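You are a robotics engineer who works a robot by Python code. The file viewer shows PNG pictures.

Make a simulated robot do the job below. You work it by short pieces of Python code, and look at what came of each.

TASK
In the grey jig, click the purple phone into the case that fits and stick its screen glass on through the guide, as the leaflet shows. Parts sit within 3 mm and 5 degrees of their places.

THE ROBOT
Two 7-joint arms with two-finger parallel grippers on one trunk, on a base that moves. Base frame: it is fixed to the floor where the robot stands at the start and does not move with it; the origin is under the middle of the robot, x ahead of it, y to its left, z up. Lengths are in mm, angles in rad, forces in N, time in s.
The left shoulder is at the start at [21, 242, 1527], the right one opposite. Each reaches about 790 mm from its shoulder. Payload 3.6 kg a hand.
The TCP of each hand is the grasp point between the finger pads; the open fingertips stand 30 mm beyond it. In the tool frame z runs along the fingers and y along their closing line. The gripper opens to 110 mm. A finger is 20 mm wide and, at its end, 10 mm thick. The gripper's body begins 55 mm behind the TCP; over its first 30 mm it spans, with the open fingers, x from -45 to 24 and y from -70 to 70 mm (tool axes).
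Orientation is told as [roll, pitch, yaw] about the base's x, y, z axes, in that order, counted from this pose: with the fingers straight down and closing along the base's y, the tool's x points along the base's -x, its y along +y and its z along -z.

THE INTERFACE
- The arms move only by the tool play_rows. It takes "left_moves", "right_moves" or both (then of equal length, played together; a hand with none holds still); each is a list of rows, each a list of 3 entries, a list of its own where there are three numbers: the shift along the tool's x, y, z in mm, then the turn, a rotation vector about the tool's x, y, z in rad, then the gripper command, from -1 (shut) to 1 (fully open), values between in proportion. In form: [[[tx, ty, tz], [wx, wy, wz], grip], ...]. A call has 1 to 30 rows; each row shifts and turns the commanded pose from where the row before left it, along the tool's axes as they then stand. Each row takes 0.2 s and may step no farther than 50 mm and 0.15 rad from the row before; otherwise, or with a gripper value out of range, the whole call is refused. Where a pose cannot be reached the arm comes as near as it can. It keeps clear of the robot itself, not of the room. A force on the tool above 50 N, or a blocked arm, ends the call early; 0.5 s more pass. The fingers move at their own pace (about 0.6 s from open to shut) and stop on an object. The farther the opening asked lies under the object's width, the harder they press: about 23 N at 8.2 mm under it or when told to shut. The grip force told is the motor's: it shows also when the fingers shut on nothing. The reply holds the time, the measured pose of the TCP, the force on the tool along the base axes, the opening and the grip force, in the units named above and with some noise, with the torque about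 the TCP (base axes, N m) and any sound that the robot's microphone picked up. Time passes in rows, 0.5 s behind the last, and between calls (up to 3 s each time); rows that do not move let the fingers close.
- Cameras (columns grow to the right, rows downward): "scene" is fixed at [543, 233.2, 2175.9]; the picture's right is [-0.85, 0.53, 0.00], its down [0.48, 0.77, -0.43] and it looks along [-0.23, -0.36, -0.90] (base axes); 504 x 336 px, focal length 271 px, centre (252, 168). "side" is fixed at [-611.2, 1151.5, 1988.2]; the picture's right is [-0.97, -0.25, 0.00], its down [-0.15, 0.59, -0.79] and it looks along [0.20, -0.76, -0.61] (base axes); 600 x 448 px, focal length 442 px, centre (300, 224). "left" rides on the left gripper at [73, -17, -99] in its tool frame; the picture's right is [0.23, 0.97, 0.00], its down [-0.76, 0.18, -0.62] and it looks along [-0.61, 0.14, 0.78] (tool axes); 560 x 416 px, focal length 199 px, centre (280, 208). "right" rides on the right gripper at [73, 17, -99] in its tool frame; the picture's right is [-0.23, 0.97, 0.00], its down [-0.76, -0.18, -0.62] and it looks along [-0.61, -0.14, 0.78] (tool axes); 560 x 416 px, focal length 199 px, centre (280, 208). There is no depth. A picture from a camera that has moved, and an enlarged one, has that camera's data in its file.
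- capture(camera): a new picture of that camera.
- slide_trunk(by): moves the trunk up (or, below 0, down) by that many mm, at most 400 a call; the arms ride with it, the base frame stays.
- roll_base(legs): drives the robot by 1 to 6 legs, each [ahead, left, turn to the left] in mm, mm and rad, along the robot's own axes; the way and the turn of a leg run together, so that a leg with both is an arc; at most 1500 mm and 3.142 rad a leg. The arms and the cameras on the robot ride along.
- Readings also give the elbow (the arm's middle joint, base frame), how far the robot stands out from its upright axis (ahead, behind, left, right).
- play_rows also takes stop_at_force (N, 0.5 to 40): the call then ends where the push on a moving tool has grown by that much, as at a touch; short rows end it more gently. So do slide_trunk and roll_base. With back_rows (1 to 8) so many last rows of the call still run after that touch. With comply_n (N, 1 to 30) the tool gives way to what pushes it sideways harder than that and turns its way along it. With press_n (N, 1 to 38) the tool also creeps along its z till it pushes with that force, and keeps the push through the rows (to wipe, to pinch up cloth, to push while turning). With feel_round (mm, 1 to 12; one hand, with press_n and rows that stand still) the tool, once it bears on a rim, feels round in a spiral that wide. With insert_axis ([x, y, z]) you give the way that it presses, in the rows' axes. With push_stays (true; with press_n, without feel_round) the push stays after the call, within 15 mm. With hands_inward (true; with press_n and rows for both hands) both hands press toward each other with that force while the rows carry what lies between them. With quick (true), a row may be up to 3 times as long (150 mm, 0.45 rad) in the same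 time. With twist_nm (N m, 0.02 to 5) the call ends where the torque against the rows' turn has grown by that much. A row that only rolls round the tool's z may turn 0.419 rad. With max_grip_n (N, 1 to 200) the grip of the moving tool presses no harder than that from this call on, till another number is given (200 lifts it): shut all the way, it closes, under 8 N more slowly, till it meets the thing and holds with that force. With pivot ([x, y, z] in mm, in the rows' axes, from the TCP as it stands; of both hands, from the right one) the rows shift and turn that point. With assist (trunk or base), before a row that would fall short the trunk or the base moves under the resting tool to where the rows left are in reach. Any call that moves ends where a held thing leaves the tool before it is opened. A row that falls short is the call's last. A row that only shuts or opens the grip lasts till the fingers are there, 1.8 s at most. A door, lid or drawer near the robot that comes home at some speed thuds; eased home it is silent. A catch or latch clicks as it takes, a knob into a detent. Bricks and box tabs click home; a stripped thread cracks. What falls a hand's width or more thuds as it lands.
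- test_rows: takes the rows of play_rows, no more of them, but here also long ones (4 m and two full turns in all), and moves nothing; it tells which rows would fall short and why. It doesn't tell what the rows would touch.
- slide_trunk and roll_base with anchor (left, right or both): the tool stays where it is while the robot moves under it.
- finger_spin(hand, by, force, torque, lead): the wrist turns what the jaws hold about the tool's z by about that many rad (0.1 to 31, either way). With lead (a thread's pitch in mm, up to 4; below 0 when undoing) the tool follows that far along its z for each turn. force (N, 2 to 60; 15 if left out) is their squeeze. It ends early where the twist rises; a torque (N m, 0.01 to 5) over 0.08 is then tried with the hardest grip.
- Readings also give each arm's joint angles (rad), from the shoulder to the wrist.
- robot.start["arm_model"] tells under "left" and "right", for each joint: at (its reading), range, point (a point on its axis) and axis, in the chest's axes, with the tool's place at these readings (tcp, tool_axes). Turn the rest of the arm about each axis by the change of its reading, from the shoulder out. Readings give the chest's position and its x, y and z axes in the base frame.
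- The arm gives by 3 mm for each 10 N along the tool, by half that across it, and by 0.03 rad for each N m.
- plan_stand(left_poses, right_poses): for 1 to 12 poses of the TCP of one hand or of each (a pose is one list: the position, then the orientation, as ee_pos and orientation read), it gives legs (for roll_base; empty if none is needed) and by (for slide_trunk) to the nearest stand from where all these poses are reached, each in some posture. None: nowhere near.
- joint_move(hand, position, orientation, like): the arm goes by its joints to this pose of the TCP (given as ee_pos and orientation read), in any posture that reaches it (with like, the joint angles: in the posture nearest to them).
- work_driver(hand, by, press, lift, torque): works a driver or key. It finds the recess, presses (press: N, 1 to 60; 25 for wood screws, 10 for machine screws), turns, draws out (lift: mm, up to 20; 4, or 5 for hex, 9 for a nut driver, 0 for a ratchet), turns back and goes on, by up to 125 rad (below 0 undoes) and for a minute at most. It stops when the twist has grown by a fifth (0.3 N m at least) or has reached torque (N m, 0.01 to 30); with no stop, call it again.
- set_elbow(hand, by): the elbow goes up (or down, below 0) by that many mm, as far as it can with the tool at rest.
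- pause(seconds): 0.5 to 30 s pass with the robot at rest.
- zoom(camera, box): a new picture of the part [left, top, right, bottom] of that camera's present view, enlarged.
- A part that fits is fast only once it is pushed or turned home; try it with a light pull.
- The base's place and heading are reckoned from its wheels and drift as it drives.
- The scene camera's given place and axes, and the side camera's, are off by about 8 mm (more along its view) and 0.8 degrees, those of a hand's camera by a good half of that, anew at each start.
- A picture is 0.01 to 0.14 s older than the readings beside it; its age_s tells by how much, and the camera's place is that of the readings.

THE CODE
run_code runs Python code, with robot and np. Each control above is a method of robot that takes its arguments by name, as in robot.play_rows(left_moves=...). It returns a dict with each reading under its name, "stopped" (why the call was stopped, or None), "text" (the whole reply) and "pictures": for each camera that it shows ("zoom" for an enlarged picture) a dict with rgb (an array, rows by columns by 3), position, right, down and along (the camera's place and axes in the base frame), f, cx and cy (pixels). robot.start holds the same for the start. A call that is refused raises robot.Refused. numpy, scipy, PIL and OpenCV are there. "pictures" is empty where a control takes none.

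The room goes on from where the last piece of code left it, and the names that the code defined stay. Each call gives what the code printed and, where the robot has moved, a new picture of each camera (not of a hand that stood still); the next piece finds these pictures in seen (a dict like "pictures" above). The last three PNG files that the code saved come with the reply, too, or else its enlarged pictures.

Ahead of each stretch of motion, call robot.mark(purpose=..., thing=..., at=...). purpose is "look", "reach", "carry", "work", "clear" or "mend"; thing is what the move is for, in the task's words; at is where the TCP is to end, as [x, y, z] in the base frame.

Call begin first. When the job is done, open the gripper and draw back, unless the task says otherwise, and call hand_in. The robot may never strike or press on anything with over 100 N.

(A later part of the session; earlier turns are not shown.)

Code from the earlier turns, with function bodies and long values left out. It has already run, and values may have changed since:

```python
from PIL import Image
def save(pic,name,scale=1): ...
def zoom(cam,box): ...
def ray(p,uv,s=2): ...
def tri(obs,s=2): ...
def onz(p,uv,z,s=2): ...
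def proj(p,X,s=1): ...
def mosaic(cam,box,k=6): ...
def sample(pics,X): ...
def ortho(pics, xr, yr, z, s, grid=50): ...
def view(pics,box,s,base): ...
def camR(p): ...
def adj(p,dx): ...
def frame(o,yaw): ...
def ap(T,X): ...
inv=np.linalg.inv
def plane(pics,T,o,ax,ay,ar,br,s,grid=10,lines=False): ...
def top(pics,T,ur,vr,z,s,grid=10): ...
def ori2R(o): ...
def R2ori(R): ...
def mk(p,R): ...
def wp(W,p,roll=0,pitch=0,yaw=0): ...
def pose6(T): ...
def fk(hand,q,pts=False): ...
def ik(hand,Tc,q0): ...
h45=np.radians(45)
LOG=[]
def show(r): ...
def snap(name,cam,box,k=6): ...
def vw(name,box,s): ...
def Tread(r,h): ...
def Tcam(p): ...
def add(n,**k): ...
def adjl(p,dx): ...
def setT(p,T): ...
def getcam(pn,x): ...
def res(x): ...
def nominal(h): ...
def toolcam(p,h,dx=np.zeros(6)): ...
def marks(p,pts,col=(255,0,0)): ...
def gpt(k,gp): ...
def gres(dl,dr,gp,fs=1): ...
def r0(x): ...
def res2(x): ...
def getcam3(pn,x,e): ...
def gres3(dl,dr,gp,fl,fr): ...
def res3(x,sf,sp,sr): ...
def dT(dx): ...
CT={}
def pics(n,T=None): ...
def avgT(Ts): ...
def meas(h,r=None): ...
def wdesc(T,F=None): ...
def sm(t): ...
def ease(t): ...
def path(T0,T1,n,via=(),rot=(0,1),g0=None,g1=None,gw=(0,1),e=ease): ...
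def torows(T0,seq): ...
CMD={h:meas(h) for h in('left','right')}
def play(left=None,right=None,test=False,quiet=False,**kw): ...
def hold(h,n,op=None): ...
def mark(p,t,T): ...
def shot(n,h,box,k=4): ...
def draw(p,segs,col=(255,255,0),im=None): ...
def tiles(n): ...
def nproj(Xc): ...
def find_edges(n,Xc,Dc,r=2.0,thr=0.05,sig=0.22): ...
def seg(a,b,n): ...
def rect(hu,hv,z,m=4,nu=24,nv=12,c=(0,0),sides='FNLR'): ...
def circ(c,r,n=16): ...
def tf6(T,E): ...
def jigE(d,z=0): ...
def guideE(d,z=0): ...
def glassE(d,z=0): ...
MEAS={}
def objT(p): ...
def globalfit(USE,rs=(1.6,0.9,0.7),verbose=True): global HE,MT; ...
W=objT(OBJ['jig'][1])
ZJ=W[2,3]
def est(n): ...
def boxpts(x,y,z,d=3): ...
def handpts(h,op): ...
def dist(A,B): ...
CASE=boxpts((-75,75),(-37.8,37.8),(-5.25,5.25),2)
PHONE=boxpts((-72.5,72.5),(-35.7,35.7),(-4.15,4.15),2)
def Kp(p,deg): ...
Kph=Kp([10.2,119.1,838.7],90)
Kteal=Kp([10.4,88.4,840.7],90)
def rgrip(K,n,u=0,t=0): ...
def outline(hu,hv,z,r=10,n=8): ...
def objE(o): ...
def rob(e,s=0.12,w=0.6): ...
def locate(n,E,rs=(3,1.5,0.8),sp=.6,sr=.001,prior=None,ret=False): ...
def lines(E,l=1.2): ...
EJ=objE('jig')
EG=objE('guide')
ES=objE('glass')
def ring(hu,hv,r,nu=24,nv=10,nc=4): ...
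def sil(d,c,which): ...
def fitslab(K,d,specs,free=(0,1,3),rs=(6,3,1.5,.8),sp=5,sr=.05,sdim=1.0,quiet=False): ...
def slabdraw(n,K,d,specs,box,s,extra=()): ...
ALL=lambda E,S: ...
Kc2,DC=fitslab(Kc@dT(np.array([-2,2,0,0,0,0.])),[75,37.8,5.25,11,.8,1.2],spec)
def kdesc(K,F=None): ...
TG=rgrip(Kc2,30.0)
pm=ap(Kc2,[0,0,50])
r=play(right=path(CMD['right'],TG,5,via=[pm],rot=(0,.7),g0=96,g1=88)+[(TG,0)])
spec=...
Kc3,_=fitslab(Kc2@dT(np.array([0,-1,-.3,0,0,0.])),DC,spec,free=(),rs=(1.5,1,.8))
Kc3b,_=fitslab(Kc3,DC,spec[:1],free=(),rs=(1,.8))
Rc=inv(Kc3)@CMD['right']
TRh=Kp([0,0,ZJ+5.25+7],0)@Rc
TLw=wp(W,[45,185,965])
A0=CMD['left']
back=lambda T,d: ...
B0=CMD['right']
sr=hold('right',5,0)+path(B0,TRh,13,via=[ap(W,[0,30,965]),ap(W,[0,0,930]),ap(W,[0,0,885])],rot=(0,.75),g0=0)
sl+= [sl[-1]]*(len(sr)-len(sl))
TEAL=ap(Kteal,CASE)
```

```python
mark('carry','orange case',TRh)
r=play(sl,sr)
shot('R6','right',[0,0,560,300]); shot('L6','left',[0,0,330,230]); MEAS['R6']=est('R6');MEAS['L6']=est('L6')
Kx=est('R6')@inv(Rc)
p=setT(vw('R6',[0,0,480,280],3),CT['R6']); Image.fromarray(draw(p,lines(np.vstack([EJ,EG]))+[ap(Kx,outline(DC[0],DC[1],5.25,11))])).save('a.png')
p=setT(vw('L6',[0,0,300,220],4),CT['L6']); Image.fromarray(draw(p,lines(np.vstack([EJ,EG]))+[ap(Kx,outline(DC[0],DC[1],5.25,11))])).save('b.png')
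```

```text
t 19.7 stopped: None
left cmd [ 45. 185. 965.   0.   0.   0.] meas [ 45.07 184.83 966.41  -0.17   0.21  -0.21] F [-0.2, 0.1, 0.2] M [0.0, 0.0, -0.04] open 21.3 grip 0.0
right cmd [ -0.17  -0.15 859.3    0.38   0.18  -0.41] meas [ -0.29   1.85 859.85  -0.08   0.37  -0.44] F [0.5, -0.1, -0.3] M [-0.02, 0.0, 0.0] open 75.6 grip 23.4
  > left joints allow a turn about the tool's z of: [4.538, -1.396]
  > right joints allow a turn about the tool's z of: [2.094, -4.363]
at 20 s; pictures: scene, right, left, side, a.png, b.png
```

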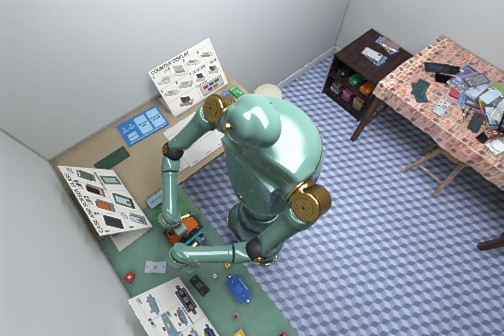

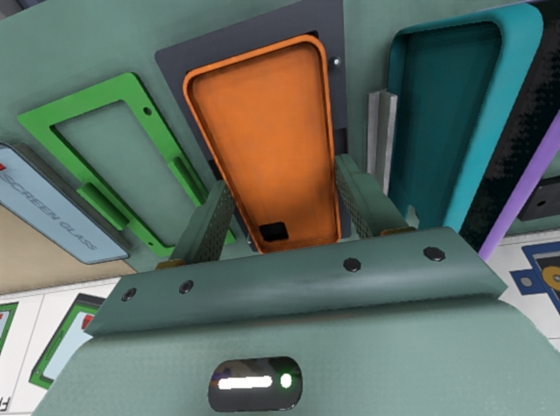

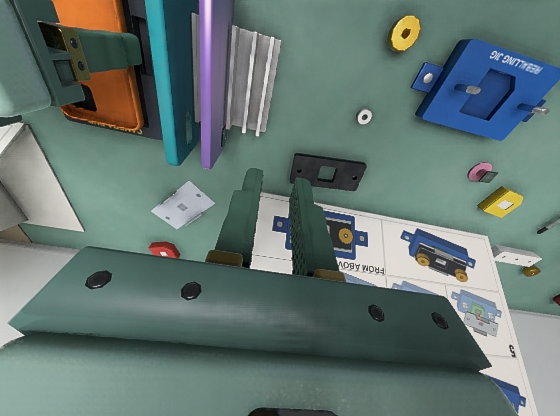

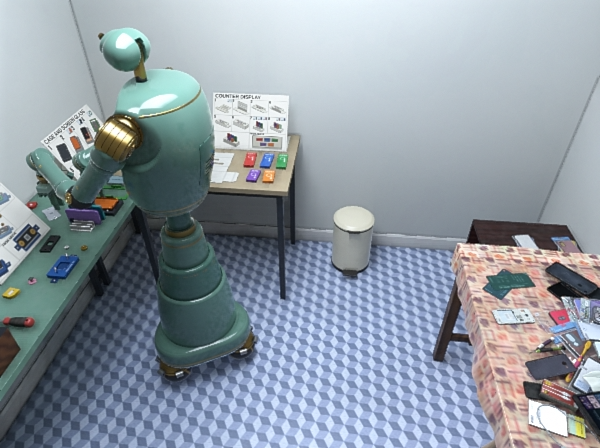

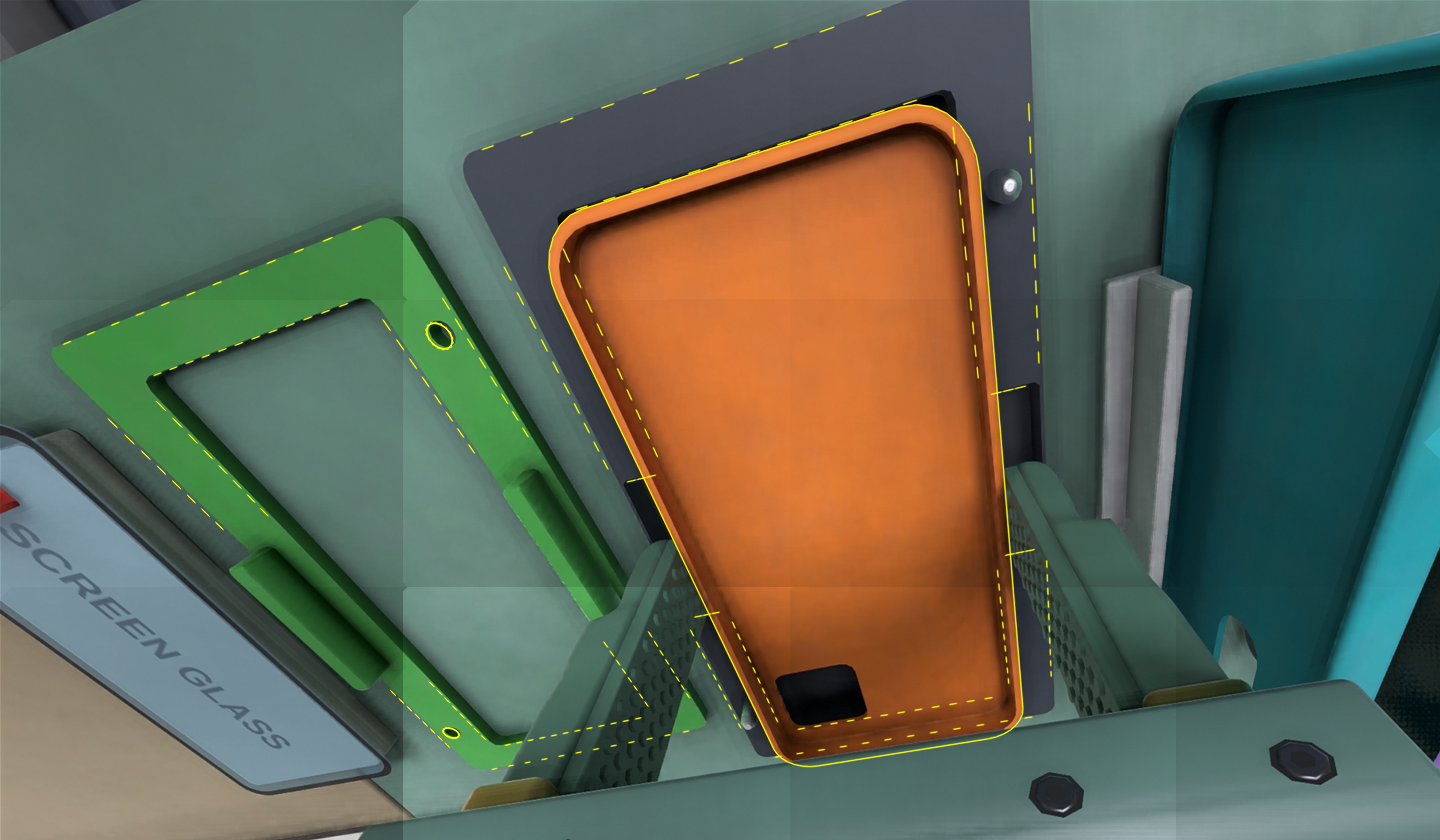

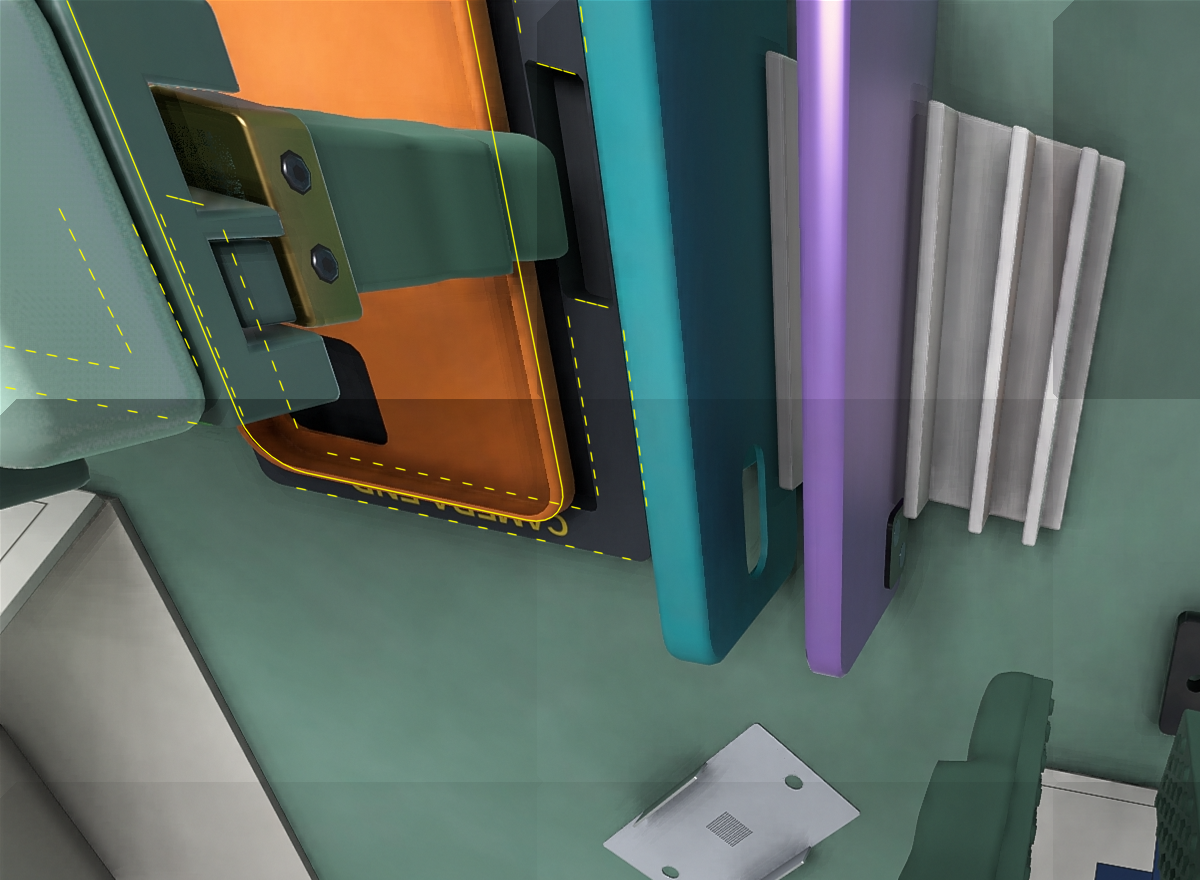

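```python
EJw=tf6(inv(W),EJ); EGw=tf6(inv(W),EG)
selJ=((np.abs(EJw[:,1])>50)&(EJw[:,0]<-20))|(EJw[:,0]<-85)|((np.abs(EJw[:,0]+21.9)<.5)&(np.abs(EJw[:,1])>44))
selG=(EGw[:,0]<-20)|(EGw[:,1]<-155)
ER=np.vstack([EJ[selJ],EG[selG],ES])
locate('R6',ER,rs=(4,2,1,.7),sp=1.5,sr=.002)
selL=((EJw[:,1]>37)&(EJw[:,1]<50))|(EJw[:,0]>85)|((EJw[:,1]>50)&(EJw[:,0]>20))
locate('L6',EJ[selL],rs=(2.5,1.5,.8),sp=1,sr=.001)
spec=[('R6','out',lambda E,S:((E[:,0]<-25)|((S=='R')&(E[:,0]>45)))),
('L6','out',lambda E,S:((S=='L')&((E[:,0]>25)|(E[:,0]<-15)))|((E[:,0]>64)&(E[:,1]>-25)))]
K6,_=fitslab(est('R6')@inv(Rc),DC,spec,free=(),rs=(1.5,1,.8),sp=1,sr=.01)
print('case',kdesc(K6),'TCP in case',wdesc(est('R6'),K6))
print('case from earlier in-hand',kdesc(est('R6')@inv(Rc)))
Image.fromarray(slabdraw('R6',K6,DC,spec,[130,0,380,270],5,lines(ER))).save('a.png')
Image.fromarray(slabdraw('L6',K6,DC,spec,[40,0,190,160],6,lines(EJ[selL]))).save('b.png')
```

```text
R6 shift [-0.22 -0.86 -0.33] mrad [-0.69  0.28  0.12] n 184 inl 183 TCP [ -0.07   0.99 860.19  -0.04   0.39  -0.45]
L6 shift [-0.1   0.44  0.31] mrad [-0.08 -0.15 -0.15] n 39 inl 39 TCP [ 45.17 185.27 966.09  -0.17   0.2   -0.2 ]
shift [-0.02  0.08  0.7 ] [-0.36 -0.3   0.1 ] dims [74.64 37.73  5.25 11.1   0.8   1.2 ] sd [0.02 0.05 0.09] [0.19 0.1  0.05] [] [(36, 36), (23, 20)]
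case [ -0.03   1.   830.83  -0.79  -0.09   0.07] TCP in case [ 0.   -0.41 29.35  0.74  0.48 -0.51]
case from earlier in-hand [ -0.01   0.92 830.13  -0.42   0.21  -0.04]
at 20 s; pictures: a.png, b.png
```

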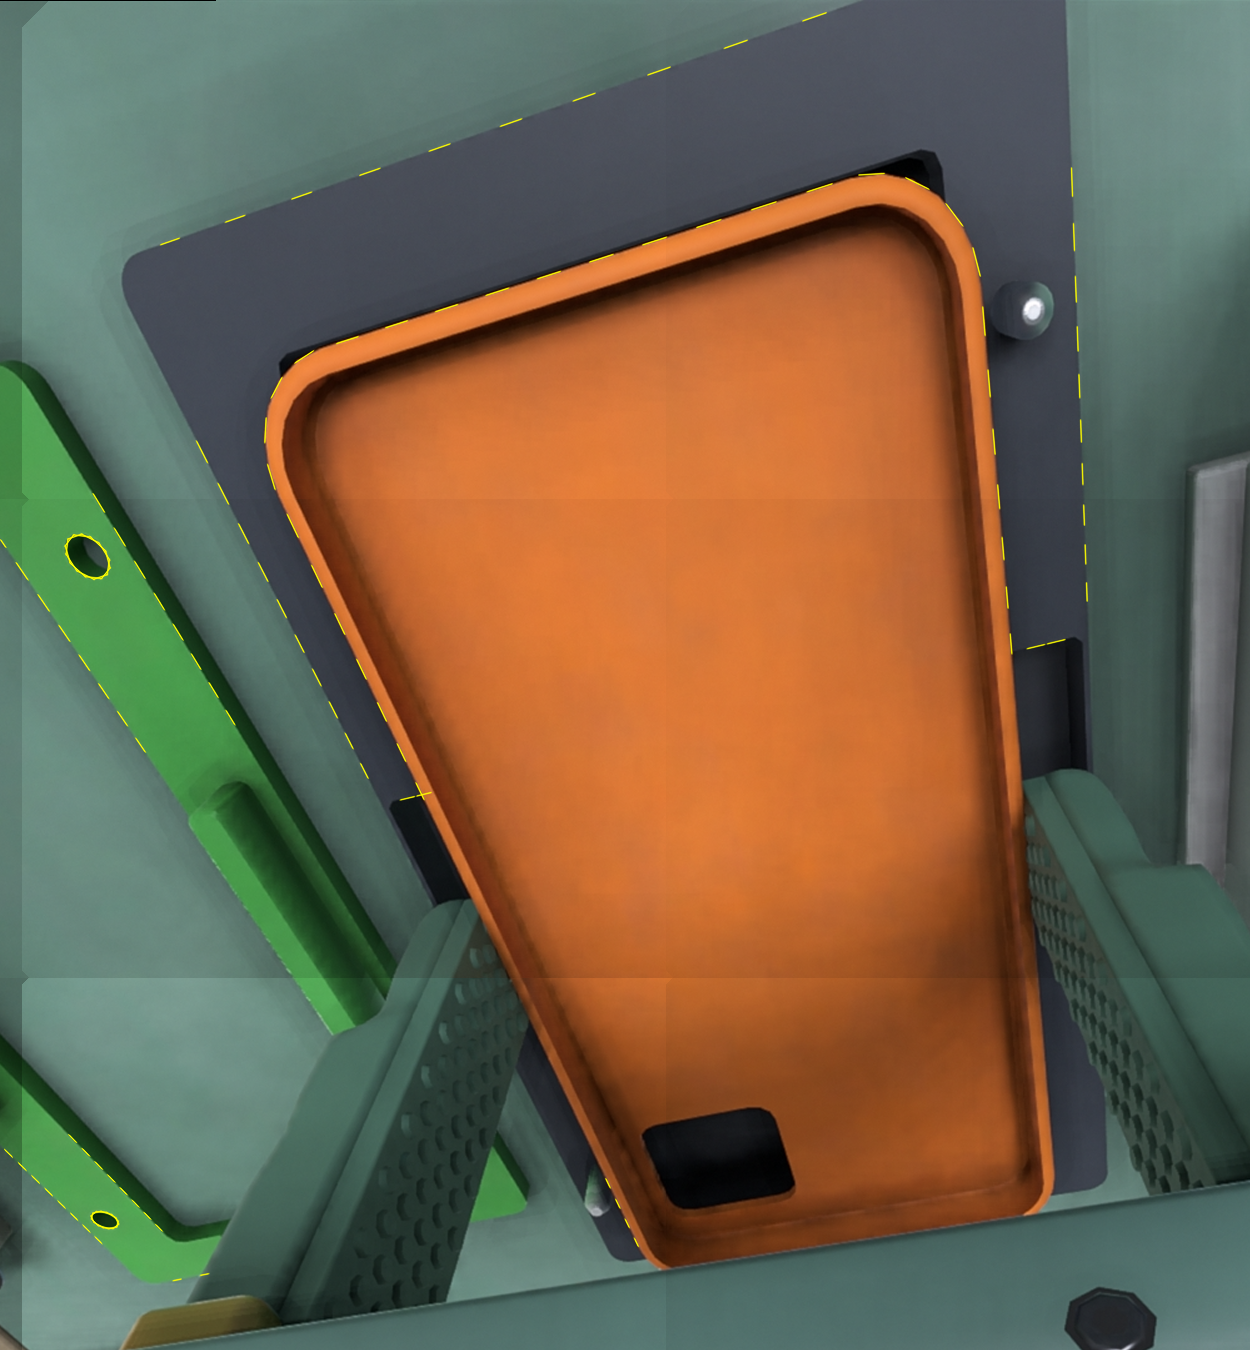

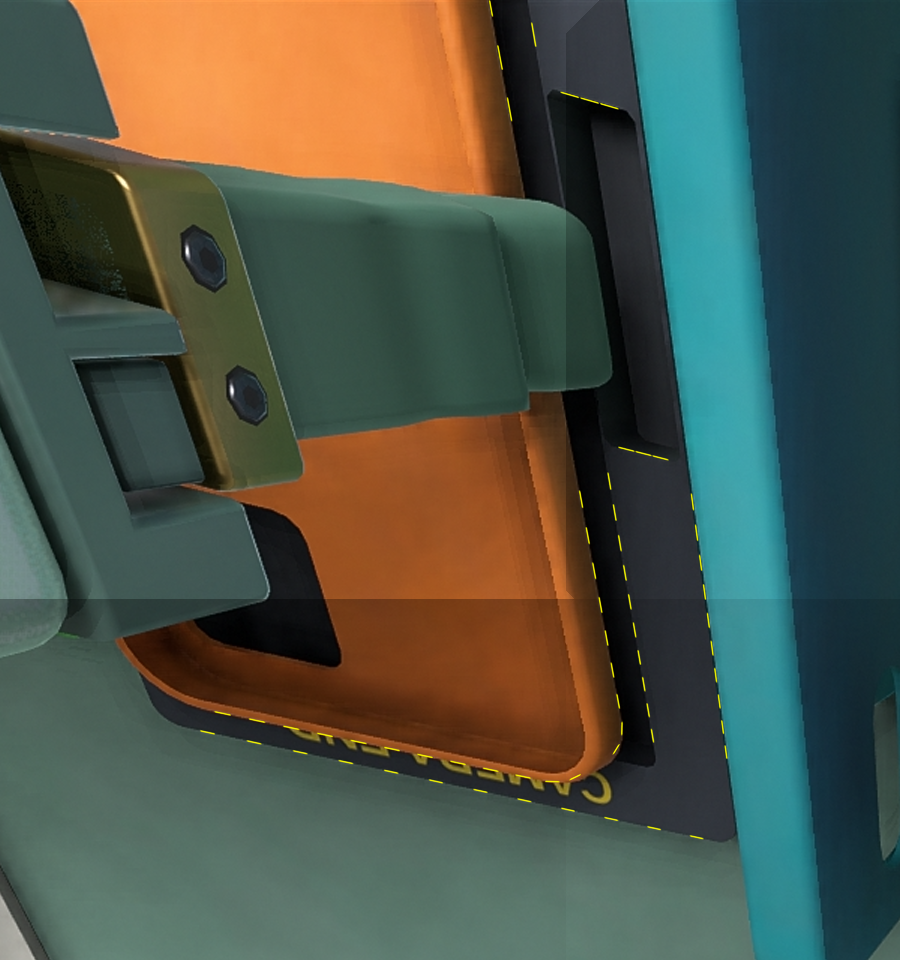

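```python
CMD['right']=est('R6'); Rc=inv(avgT([K6,K6,est('R6')@inv(Rc)]))@est('R6')
Tin=Kp([0,0,ZJ+30.7-Rc[2,3]],0)@Rc; print(wdesc(Tin))
mark('carry','orange case',Tin)
r=play(right=path(CMD['right'],Tin,5,via=[Tin[:3,3]+[0,0,8],Tin[:3,3]+[0,0,4]],rot=(0,.5),g0=0),stop_at_force=4)
shot('R7','right',[0,0,480,280]); MEAS['R7']=est('R7')
locate('R7',ER,rs=(4,2,1,.7),sp=1.5,sr=.002)
spec=[('R7','out',lambda E,S:((E[:,0]<-25)|((S=='R')&(E[:,0]>45))))]
K7,_=fitslab(est('R7')@inv(Rc),DC,spec,free=(),rs=(1,.6),sp=.3,sr=.004); print('case',kdesc(K7))
Image.fromarray(slabdraw('R7',K7,DC,[],[130,0,380,270],5)).save('a.png')
```

```text
[ -0.06  -0.33 847.7    0.62   0.38  -0.48]
t 21.3 stopped: stopped in row 5 (right hand): the force on the tool changed by as much as was asked; the commanded pose now lies on the row's line, as far along as the tool got
right cmd [ -0.06  -0.33 847.7    0.62   0.38  -0.48] meas [ -0.16  -0.33 850.03   0.99   0.24  -0.42] F [-0.4, 0.0, -0.3] M [0.03, 0.03, -0.07] open 75.6 grip 23.0
  > right joints allow a turn about the tool's z of: [1.745, -4.363]
  > stopped in row 5 (right hand): the force on the tool changed by as much as was asked; the commanded pose now lies on the row's line, as far along as the tool got
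R7 shift [-0.22 -0.63 -0.11] mrad [-0.7   1.87  0.47] n 180 inl 177 TCP [  0.06  -0.96 850.13   1.03   0.35  -0.45]
shift [-0.06 -0.05  0.09] [-0.03  0.03 -0.02] dims [74.64 37.73  5.25 11.1   0.8   1.2 ] sd [0.02 0.05 0.14] [0.22 0.13 0.06] [] [(36, 36)]
case [  0.07  -0.47 820.64   0.38  -0.     0.  ]
at 21 s; pictures: scene, right, side, a.png
```

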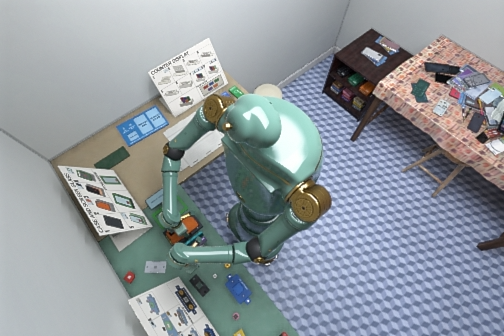

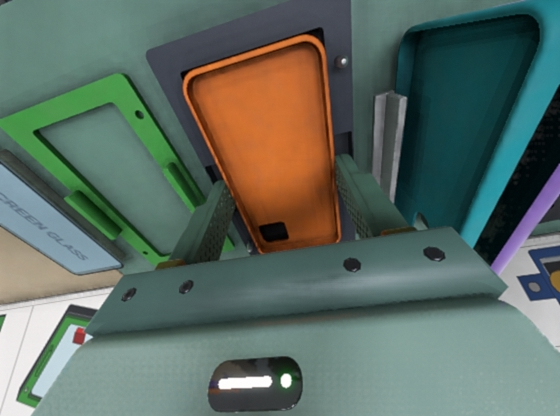

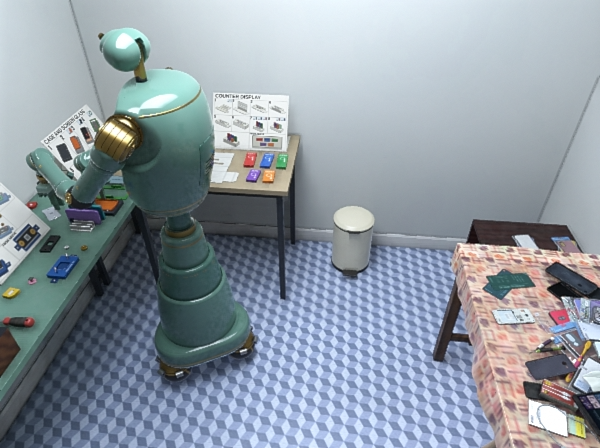

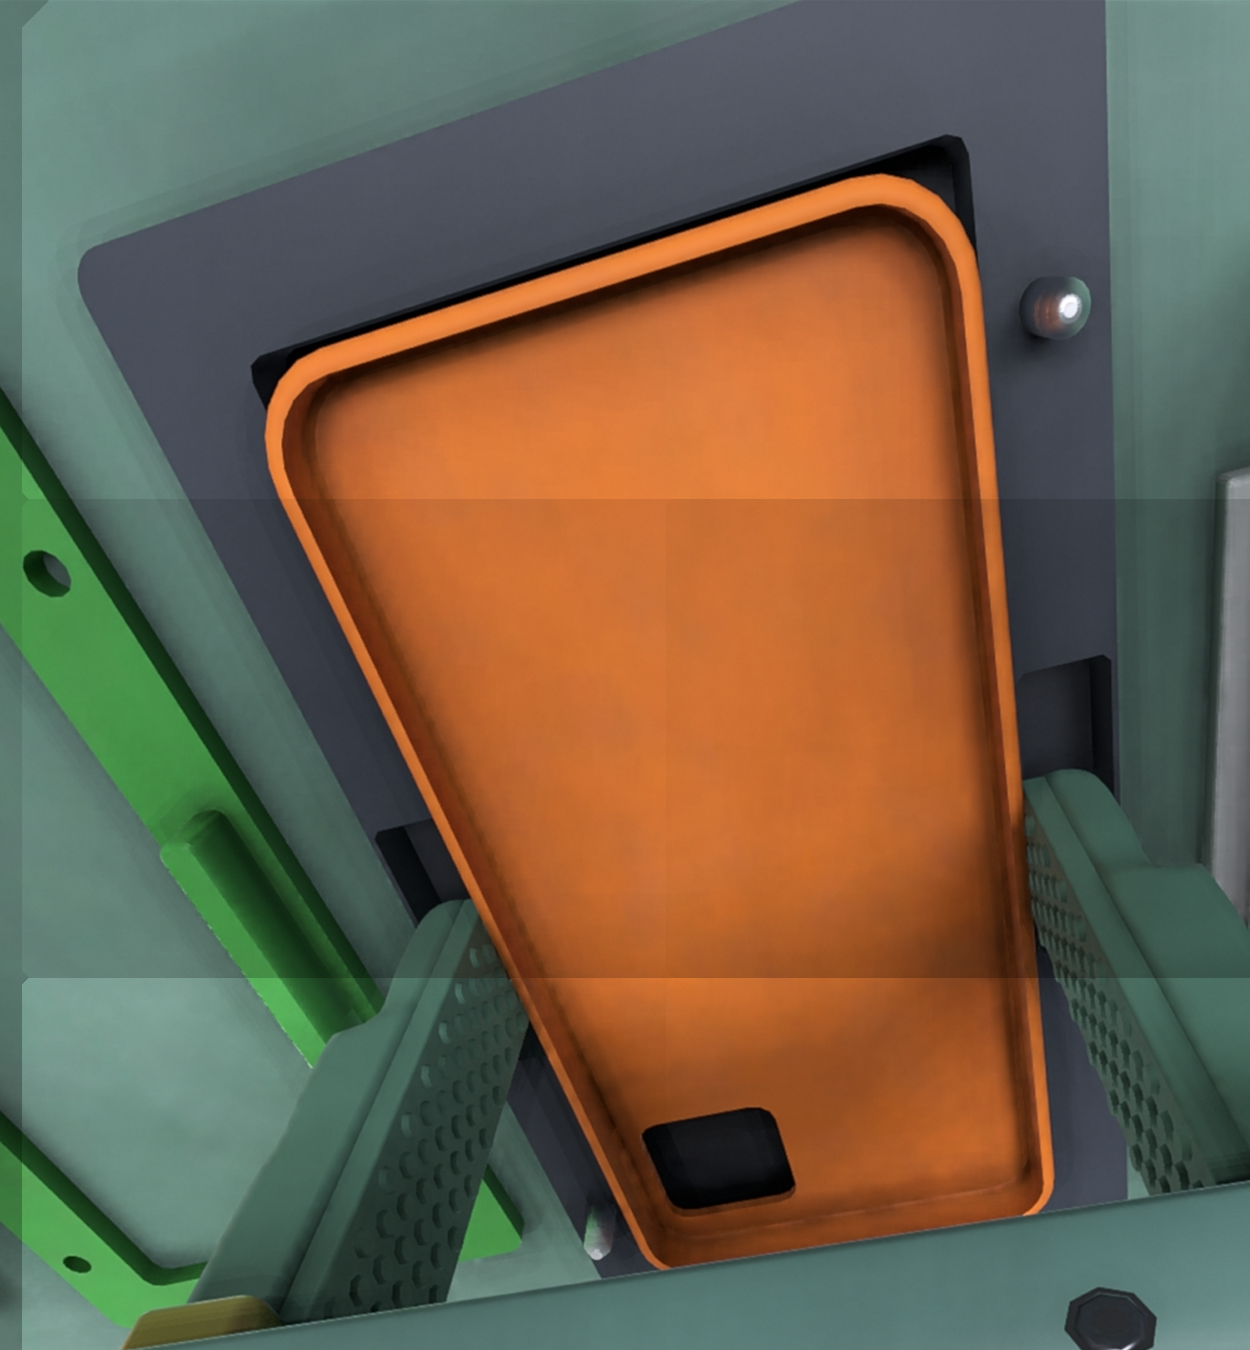

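```python
print(LOG[-1]['text'])
snap('L7','left',[40,0,190,160],6); CT['L7']=CT['L6'].copy()
locate('L7',EJ[selL],rs=(1.5,.8),sp=.3,sr=.0005)
spec=[('R7','out',lambda E,S:((E[:,0]<-25)|((S=='R')&(E[:,0]>45)))),
('L7','out',lambda E,S:((S=='L')&((E[:,0]>25)|(E[:,0]<-15)))|((E[:,0]>64)&(E[:,1]>-25)))]
Image.fromarray(slabdraw('L7',K7,DC,[],[90,0,180,150],8)).save('a.png')
Image.fromarray(slabdraw('L7',K7,DC,spec,[90,0,180,150],8,lines(EJ[selL]))).save('b.png')
z=zoom('scene',[160,205,215,255]); save(z,'c.png',2)
```

```text
time: 21.3
left_ee_pos: [695.3, -18.3, 966.6]
left_orientation: [-0.004, 0.004, 0.143]
left_contact_force: [-0.3, -0.5, 0.3]
left_wrist_torque: [0.02, -0.02, 0.01]
left_opening: 21.3
left_finger_force: 0.0
left_joint angles: [0.668, -0.024, -0.651, 1.276, 1.176, -2.258, 1.464]
left_elbow: [441.0, 115.0, 1118.0]
right_ee_pos: [678.1, -208.2, 849.8]
right_orientation: [0.017, 0.005, 0.14]
right_contact_force: [-0.4, 0.0, -0.3]
right_wrist_torque: [0.03, 0.03, -0.07]
right_opening: 75.6
right_finger_force: 23.0
right_joint angles: [0.799, 0.401, -1.34, 1.286, 1.328, -1.491, 1.337]
right_elbow: [526.1, -434.4, 1142.6]
right joints allow a turn about the tool's z of: [1.745, -4.363]
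trunk travel left (down, up): [-470.0, 293.0]
robot x, y, heading: [236.8, -134.6, 0.141]
stands out: [521.0, 307.0, 305.0, 411.0]
chest position: [249.0, -133.3, 1357.2]
chest axes: [[0.9893, 0.1405, -0.0388], [-0.1406, 0.9901, 0.0], [0.0384, 0.0054, 0.9992]]
stopped in row 5 (right hand): the force on the tool changed by as much as was asked; the commanded pose now lies on the row's line, as far along as the tool got
L7 shift [-0.01 -0.1  -0.06] mrad [ 0.08 -0.02 -0.06] n 39 inl 30 TCP [ 45.17 185.17 966.15  -0.17   0.2   -0.2 ]
at 21 s; pictures: a.png, b.png, c.png
```

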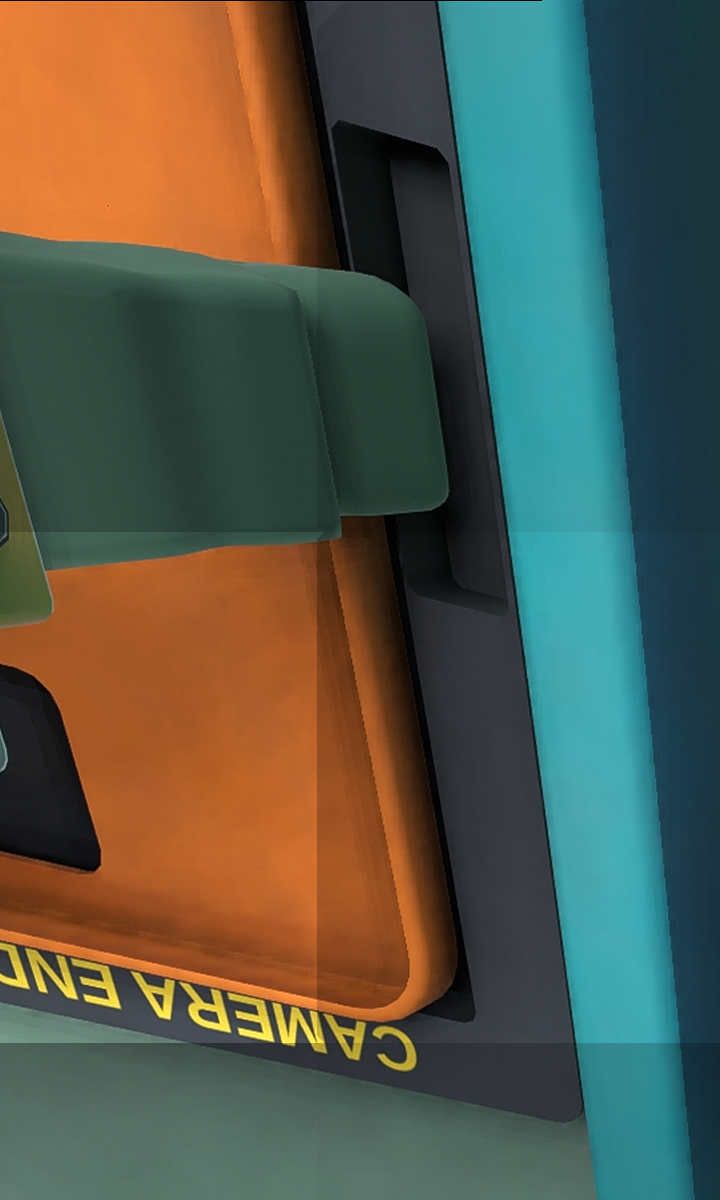

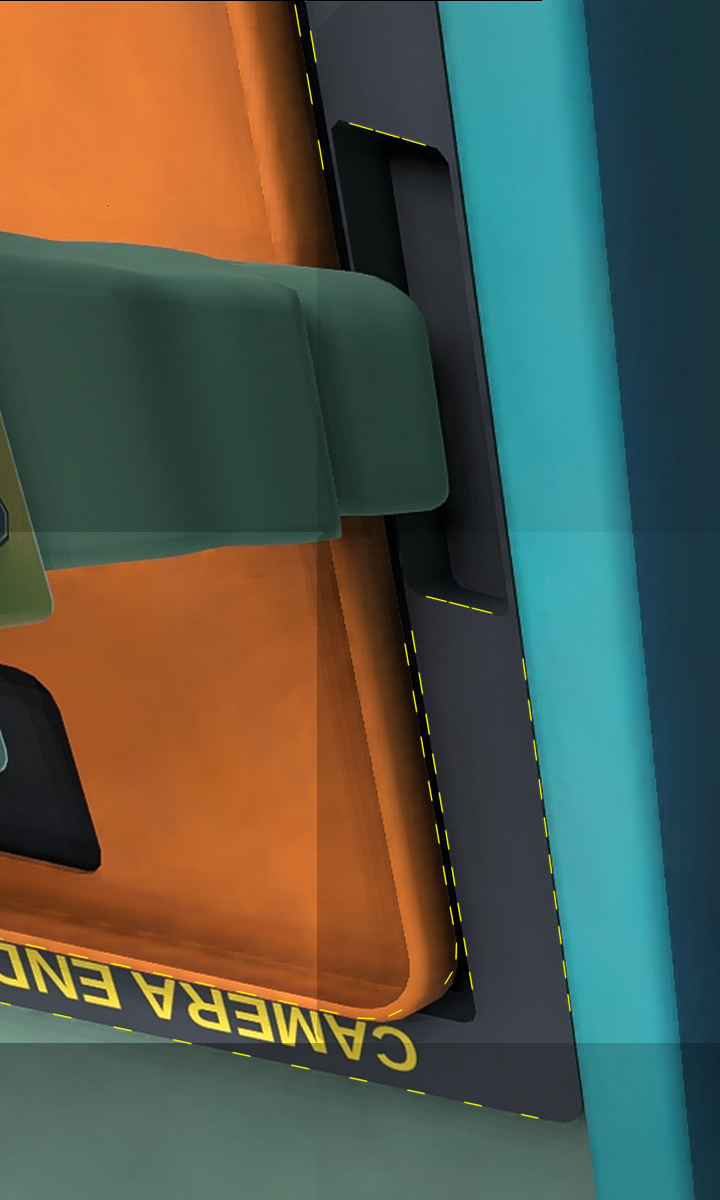

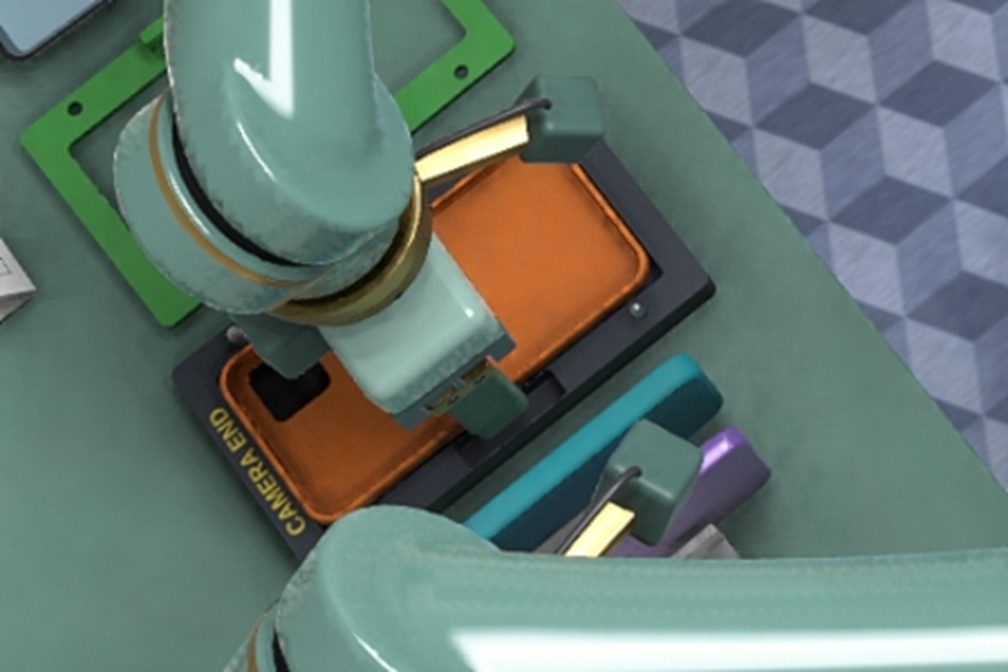

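```python
CMD['right']=est('R7'); Rc=inv(K7)@est('R7')
Tin=Kp([0,0,848.2-Rc[2,3]],0)@Rc; print(wdesc(Tin))
mark('carry','orange case',Tin)
r=play(right=path(CMD['right'],Tin,3,via=[Tin[:3,3]+[0,0,1.9]],g0=0),stop_at_force=4)
shot('R8','right',[0,0,480,280]); MEAS['R8']=est('R8')
locate('R8',ER,rs=(4,2,1,.7),sp=1.5,sr=.002)
spec=[('R8','out',lambda E,S:((E[:,0]<-25)|((S=='R')&(E[:,0]>45))))]
K8,_=fitslab(est('R8')@inv(Rc),DC,spec,free=(),rs=(1,.6),sp=.3,sr=.004); print('case',kdesc(K8))
```

```text
[ -0.01  -0.29 848.2    0.65   0.35  -0.45]
t 22.2 stopped: None
right cmd [ -0.01  -0.29 848.2    0.65   0.35  -0.45] meas [ -0.8    0.21 849.41   0.33   0.36  -0.4 ] F [0.6, 0.2, 0.1] M [0.02, -0.01, 0.0] open 75.6 grip 23.0
  > right joints allow a turn about the tool's z of: [1.745, -4.363]
R8 shift [-0.61  0.11 -0.07] mrad [-0.61  0.99  0.83] n 181 inl 179 TCP [ -0.19   0.32 849.47   0.37   0.42  -0.44]
shift [0. 0. 0.] [-0.01  0.02 -0.01] dims [74.64 37.73  5.25 11.1   0.8   1.2 ] sd [0.02 0.05 0.14] [0.22 0.13 0.06] [] [(36, 36)]
case [ -0.21   0.47 819.98  -0.29   0.09   0.01]
at 22 s; pictures: scene, side, 323_zoom.png, 324_zoom.png, 325_zoom.png
```

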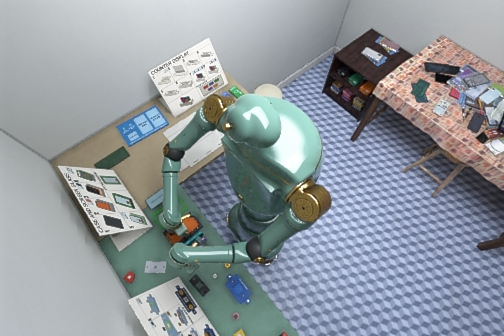

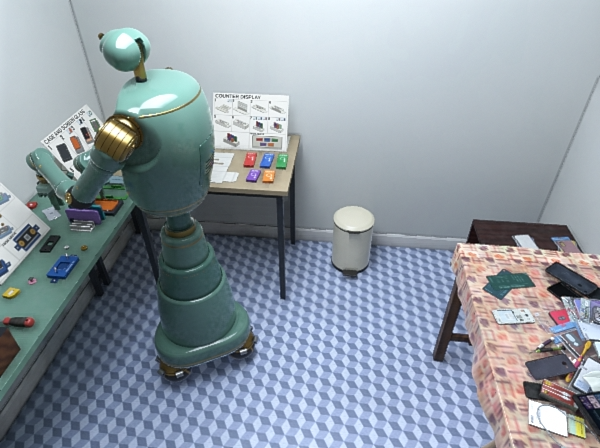

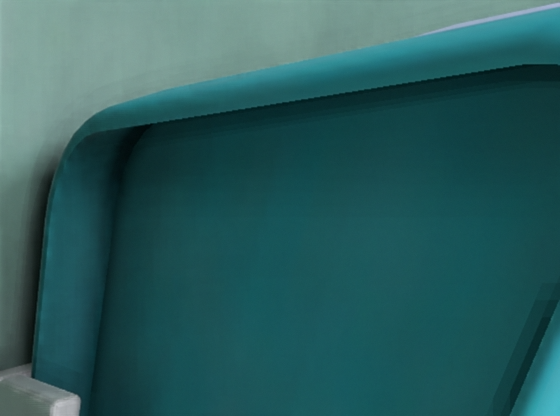

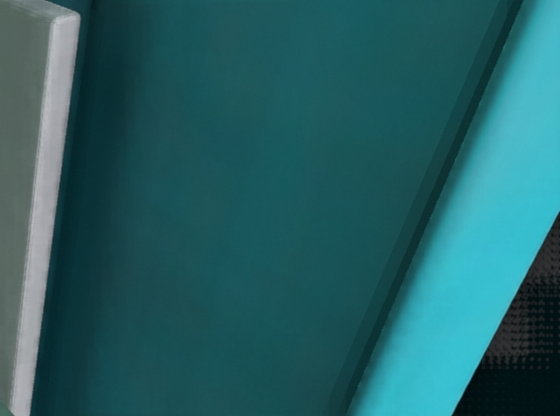

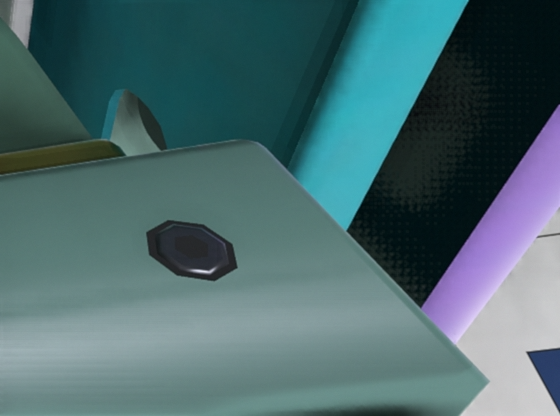

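```python
T0=CMD['right']; T1=mk(T0[:3,3]+[0,0,-1.2],T0[:3,:3])
mark('clear','orange case',T1)
r=play(right=[(T1,0),(T1,92)])
shot('R9','right',[0,0,480,280]); MEAS['R9']=est('R9')
locate('R9',ER,rs=(4,2,1,.7),sp=1.5,sr=.002)
K9=Kp([0,0,ZJ-5.25],0)
spec=[('R9','out',lambda E,S:((E[:,0]<-15)|(E[:,0]>45)))]
Image.fromarray(slabdraw('R9',K9,DC,spec,[130,0,380,270],5)).save('a.png')
```

```text
t 23.1 stopped: None
right cmd [ -0.01  -0.29 847.     0.65   0.35  -0.45] meas [  0.18   0.72 847.22   0.32   0.39  -0.41] F [0.1, 1.3, 0.8] M [-0.01, 0.01, 0.03] open 92.2 grip 0.0
  > right joints allow a turn about the tool's z of: [1.745, -4.363]
R9 shift [-0.01 -0.44 -0.79] mrad [0.13 1.05 0.65] n 180 inl 178 TCP [  0.2    0.28 848.01   0.32   0.45  -0.45]
at 23 s; pictures: scene, right, side, a.png
```

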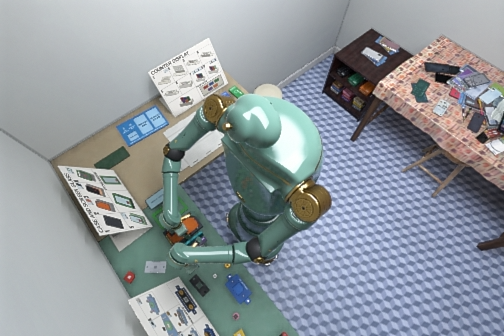

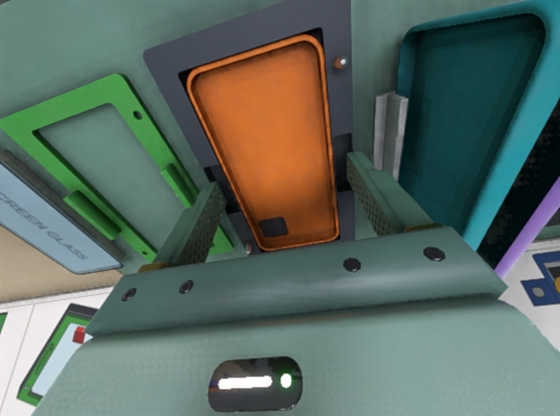

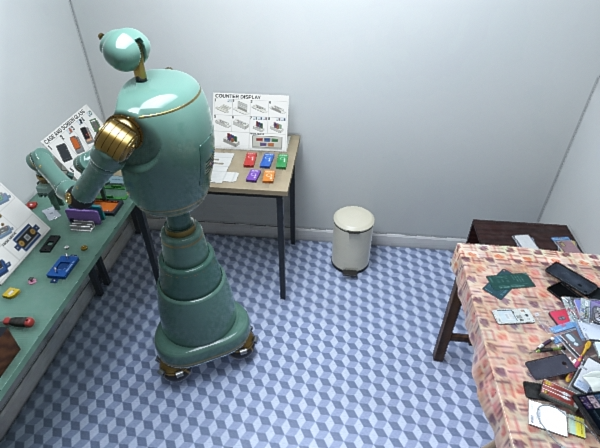

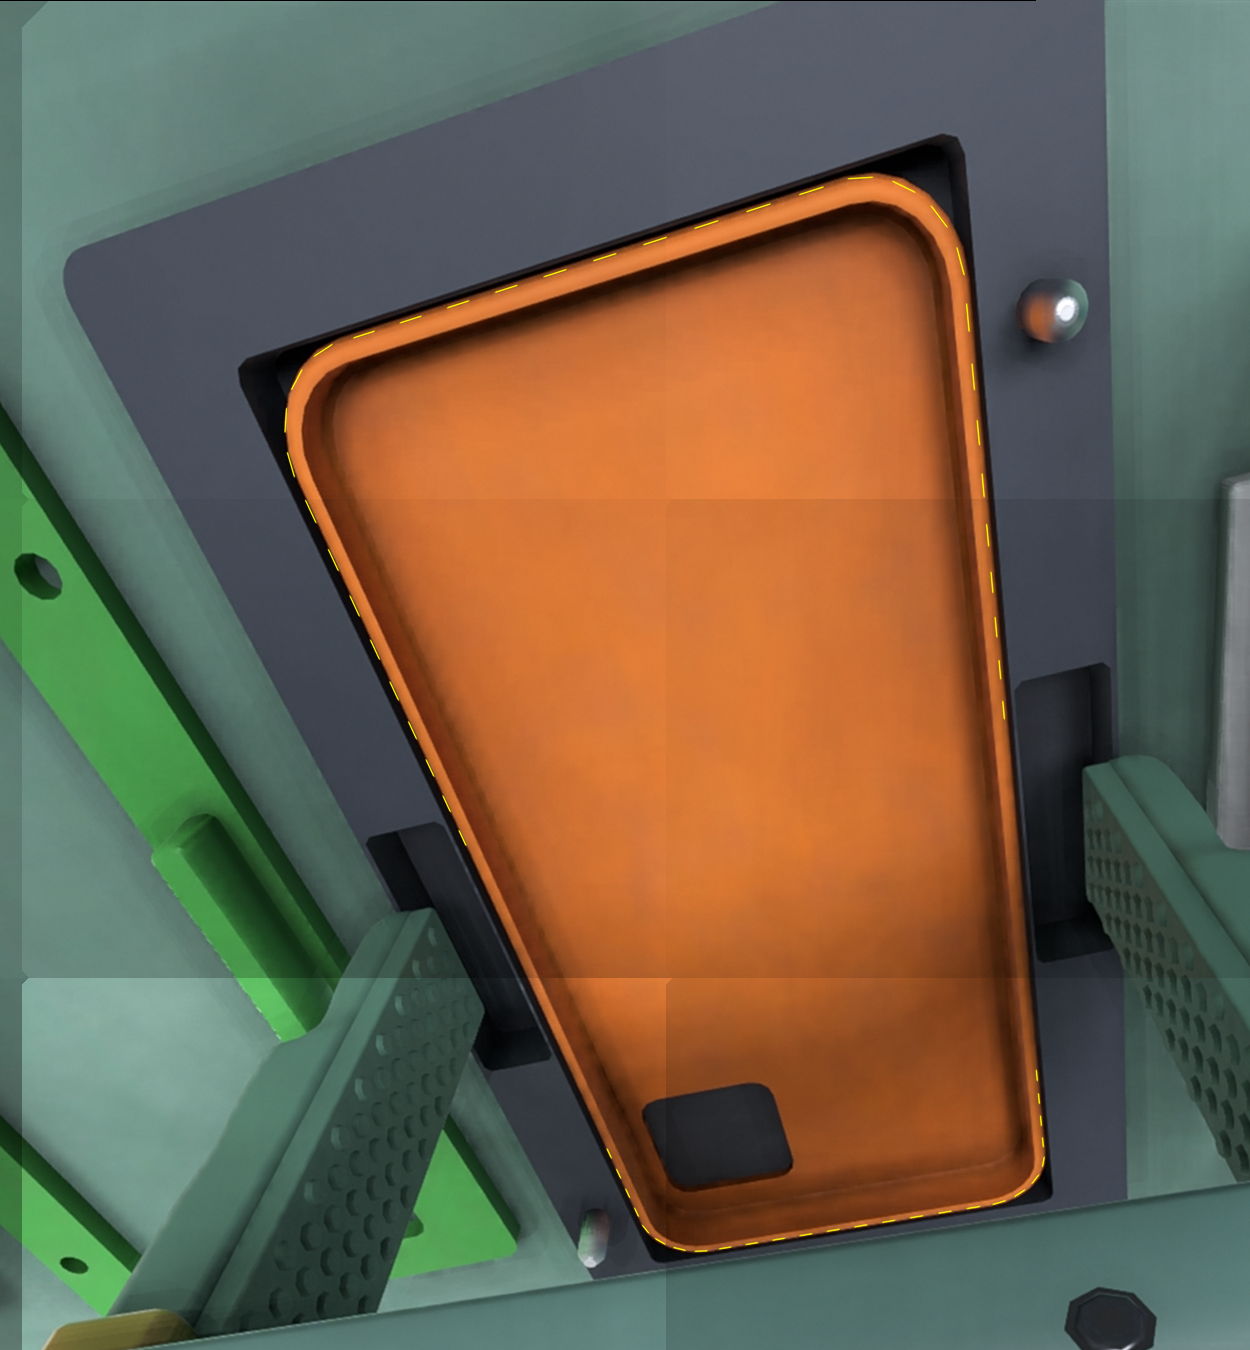

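```python
K9,_=fitslab(K9,DC,spec,free=(),rs=(1.5,.8,.6),sp=1,sr=.002); print('case in jig',kdesc(K9))
ims=[top(pics('R9'),W,(-82,-40),(-45,45),K9[2,3]+5.25,12,5),top(pics('R9'),W,(45,82),(-45,45),K9[2,3]+5.25,12,5)]
Image.fromarray(np.vstack(ims[::-1])).save('a.png')
CMD['right']=est('R9'); CMD['left']=est('L7')
TRw=wp(W,[0,-65,985],roll=h45); TL=wp(W,[46.5,119.1,915])
sr=path(CMD['right'],TRw,10,via=[ap(W,[0,0,900]),ap(W,[0,-20,950])],rot=(.2,1),g0=92)
sl=hold('left',4,21)+path(CMD['left'],TL,7,via=[ap(W,[46.5,125,955])],g0=21,g1=18)
sr+=[sr[-1]]
for (A,oa),(B,ob) in zip(sl,sr):
    HL=ap(A,handpts('left',oa)); HR=ap(B,handpts('right',ob))
    print(wdesc(A)[:4],wdesc(B)[:4],'R-teal',dist(HR,TEAL).round(),'L-R',dist(HL,HR).round(),'L-teal',dist(TEAL,HL).round())
mark('reach','purple phone',TL)
r=play(sl,sr)
shot('L10','left',[0,0,400,270]); shot('R10','right',[20,0,500,270]); MEAS['L10']=est('L10');MEAS['R10']=est('R10')
```

```text
shift [-0.3   0.26  0.55] [-0.02 -0.03 -0.1 ] dims [74.64 37.73  5.25 11.1   0.8   1.2 ] sd [0.02 0.03 0.06] [0.1  0.05 0.03] [] [(62, 62)]
case in jig [ -0.3    0.26 812.3   -0.02  -0.03  -0.1 ]
[ 45.17 185.17 966.15  -0.17] [  0.17   0.06 856.29   0.32] R-teal 21.0 L-R 64.0 L-teal 91.0
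[ 45.17 185.17 966.15  -0.17] [  0.13  -0.97 869.32   0.32] R-teal 22.0 L-R 58.0 L-teal 91.0
[ 45.17 185.17 966.15  -0.17] [  0.09  -3.57 885.73   2.85] R-teal 27.0 L-R 61.0 L-teal 91.0
[ 45.17 185.17 966.15  -0.17] [  0.05  -8.34 904.07   9.75] R-teal 32.0 L-R 72.0 L-teal 91.0
[ 45.39 175.22 964.02  -0.16] [  0.02 -15.59 922.88  17.07] R-teal 49.0 L-R 74.0 L-teal 83.0
[ 45.71 160.47 959.53  -0.13] [  0.01 -25.15 940.81  24.4 ] R-teal 73.0 L-R 74.0 L-teal 69.0
[ 46.03 145.27 952.35  -0.1 ] [  0.   -36.31 956.72  31.29] R-teal 99.0 L-R 62.0 L-teal 54.0
[ 46.28 132.83 942.71  -0.07] [  0.   -47.83 969.73  37.31] R-teal 122.0 L-R 52.0 L-teal 39.0
[ 46.43 124.64 931.8   -0.04] [  0.   -58.03 979.29  42.03] R-teal 140.0 L-R 53.0 L-teal 26.0
[ 46.49 120.52 921.67  -0.01] [ -0. -65. 985.  45.] R-teal 151.0 L-R 56.0 L-teal 15.0
[ 46.5 119.1 915.   -0. ] [ -0. -65. 985.  45.] R-teal 151.0 L-R 55.0 L-teal 9.0
t 25.9 stopped: None
left cmd [ 46.5 119.1 915.   -0.    0.    0. ] meas [ 47.57 118.68 915.32   0.16  -0.03  -0.1 ] F [0.7, 0.3, -0.9] M [0.0, 0.02, -0.01] open 19.0 grip 0.0
right cmd [ -0. -65. 985.  45.   0.   0.] meas [ -1.76 -65.97 985.92  44.99  -0.26  -0.  ] F [0.6, -1.1, 0.6] M [0.01, 0.0, 0.03] open 92.2 grip 0.1
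  > left joints allow a turn about the tool's z of: [4.363, -1.396]
  > right joints allow a turn about the tool's z of: [2.967, -3.84]
at 26 s; pictures: scene, right, left, side, a.png
```

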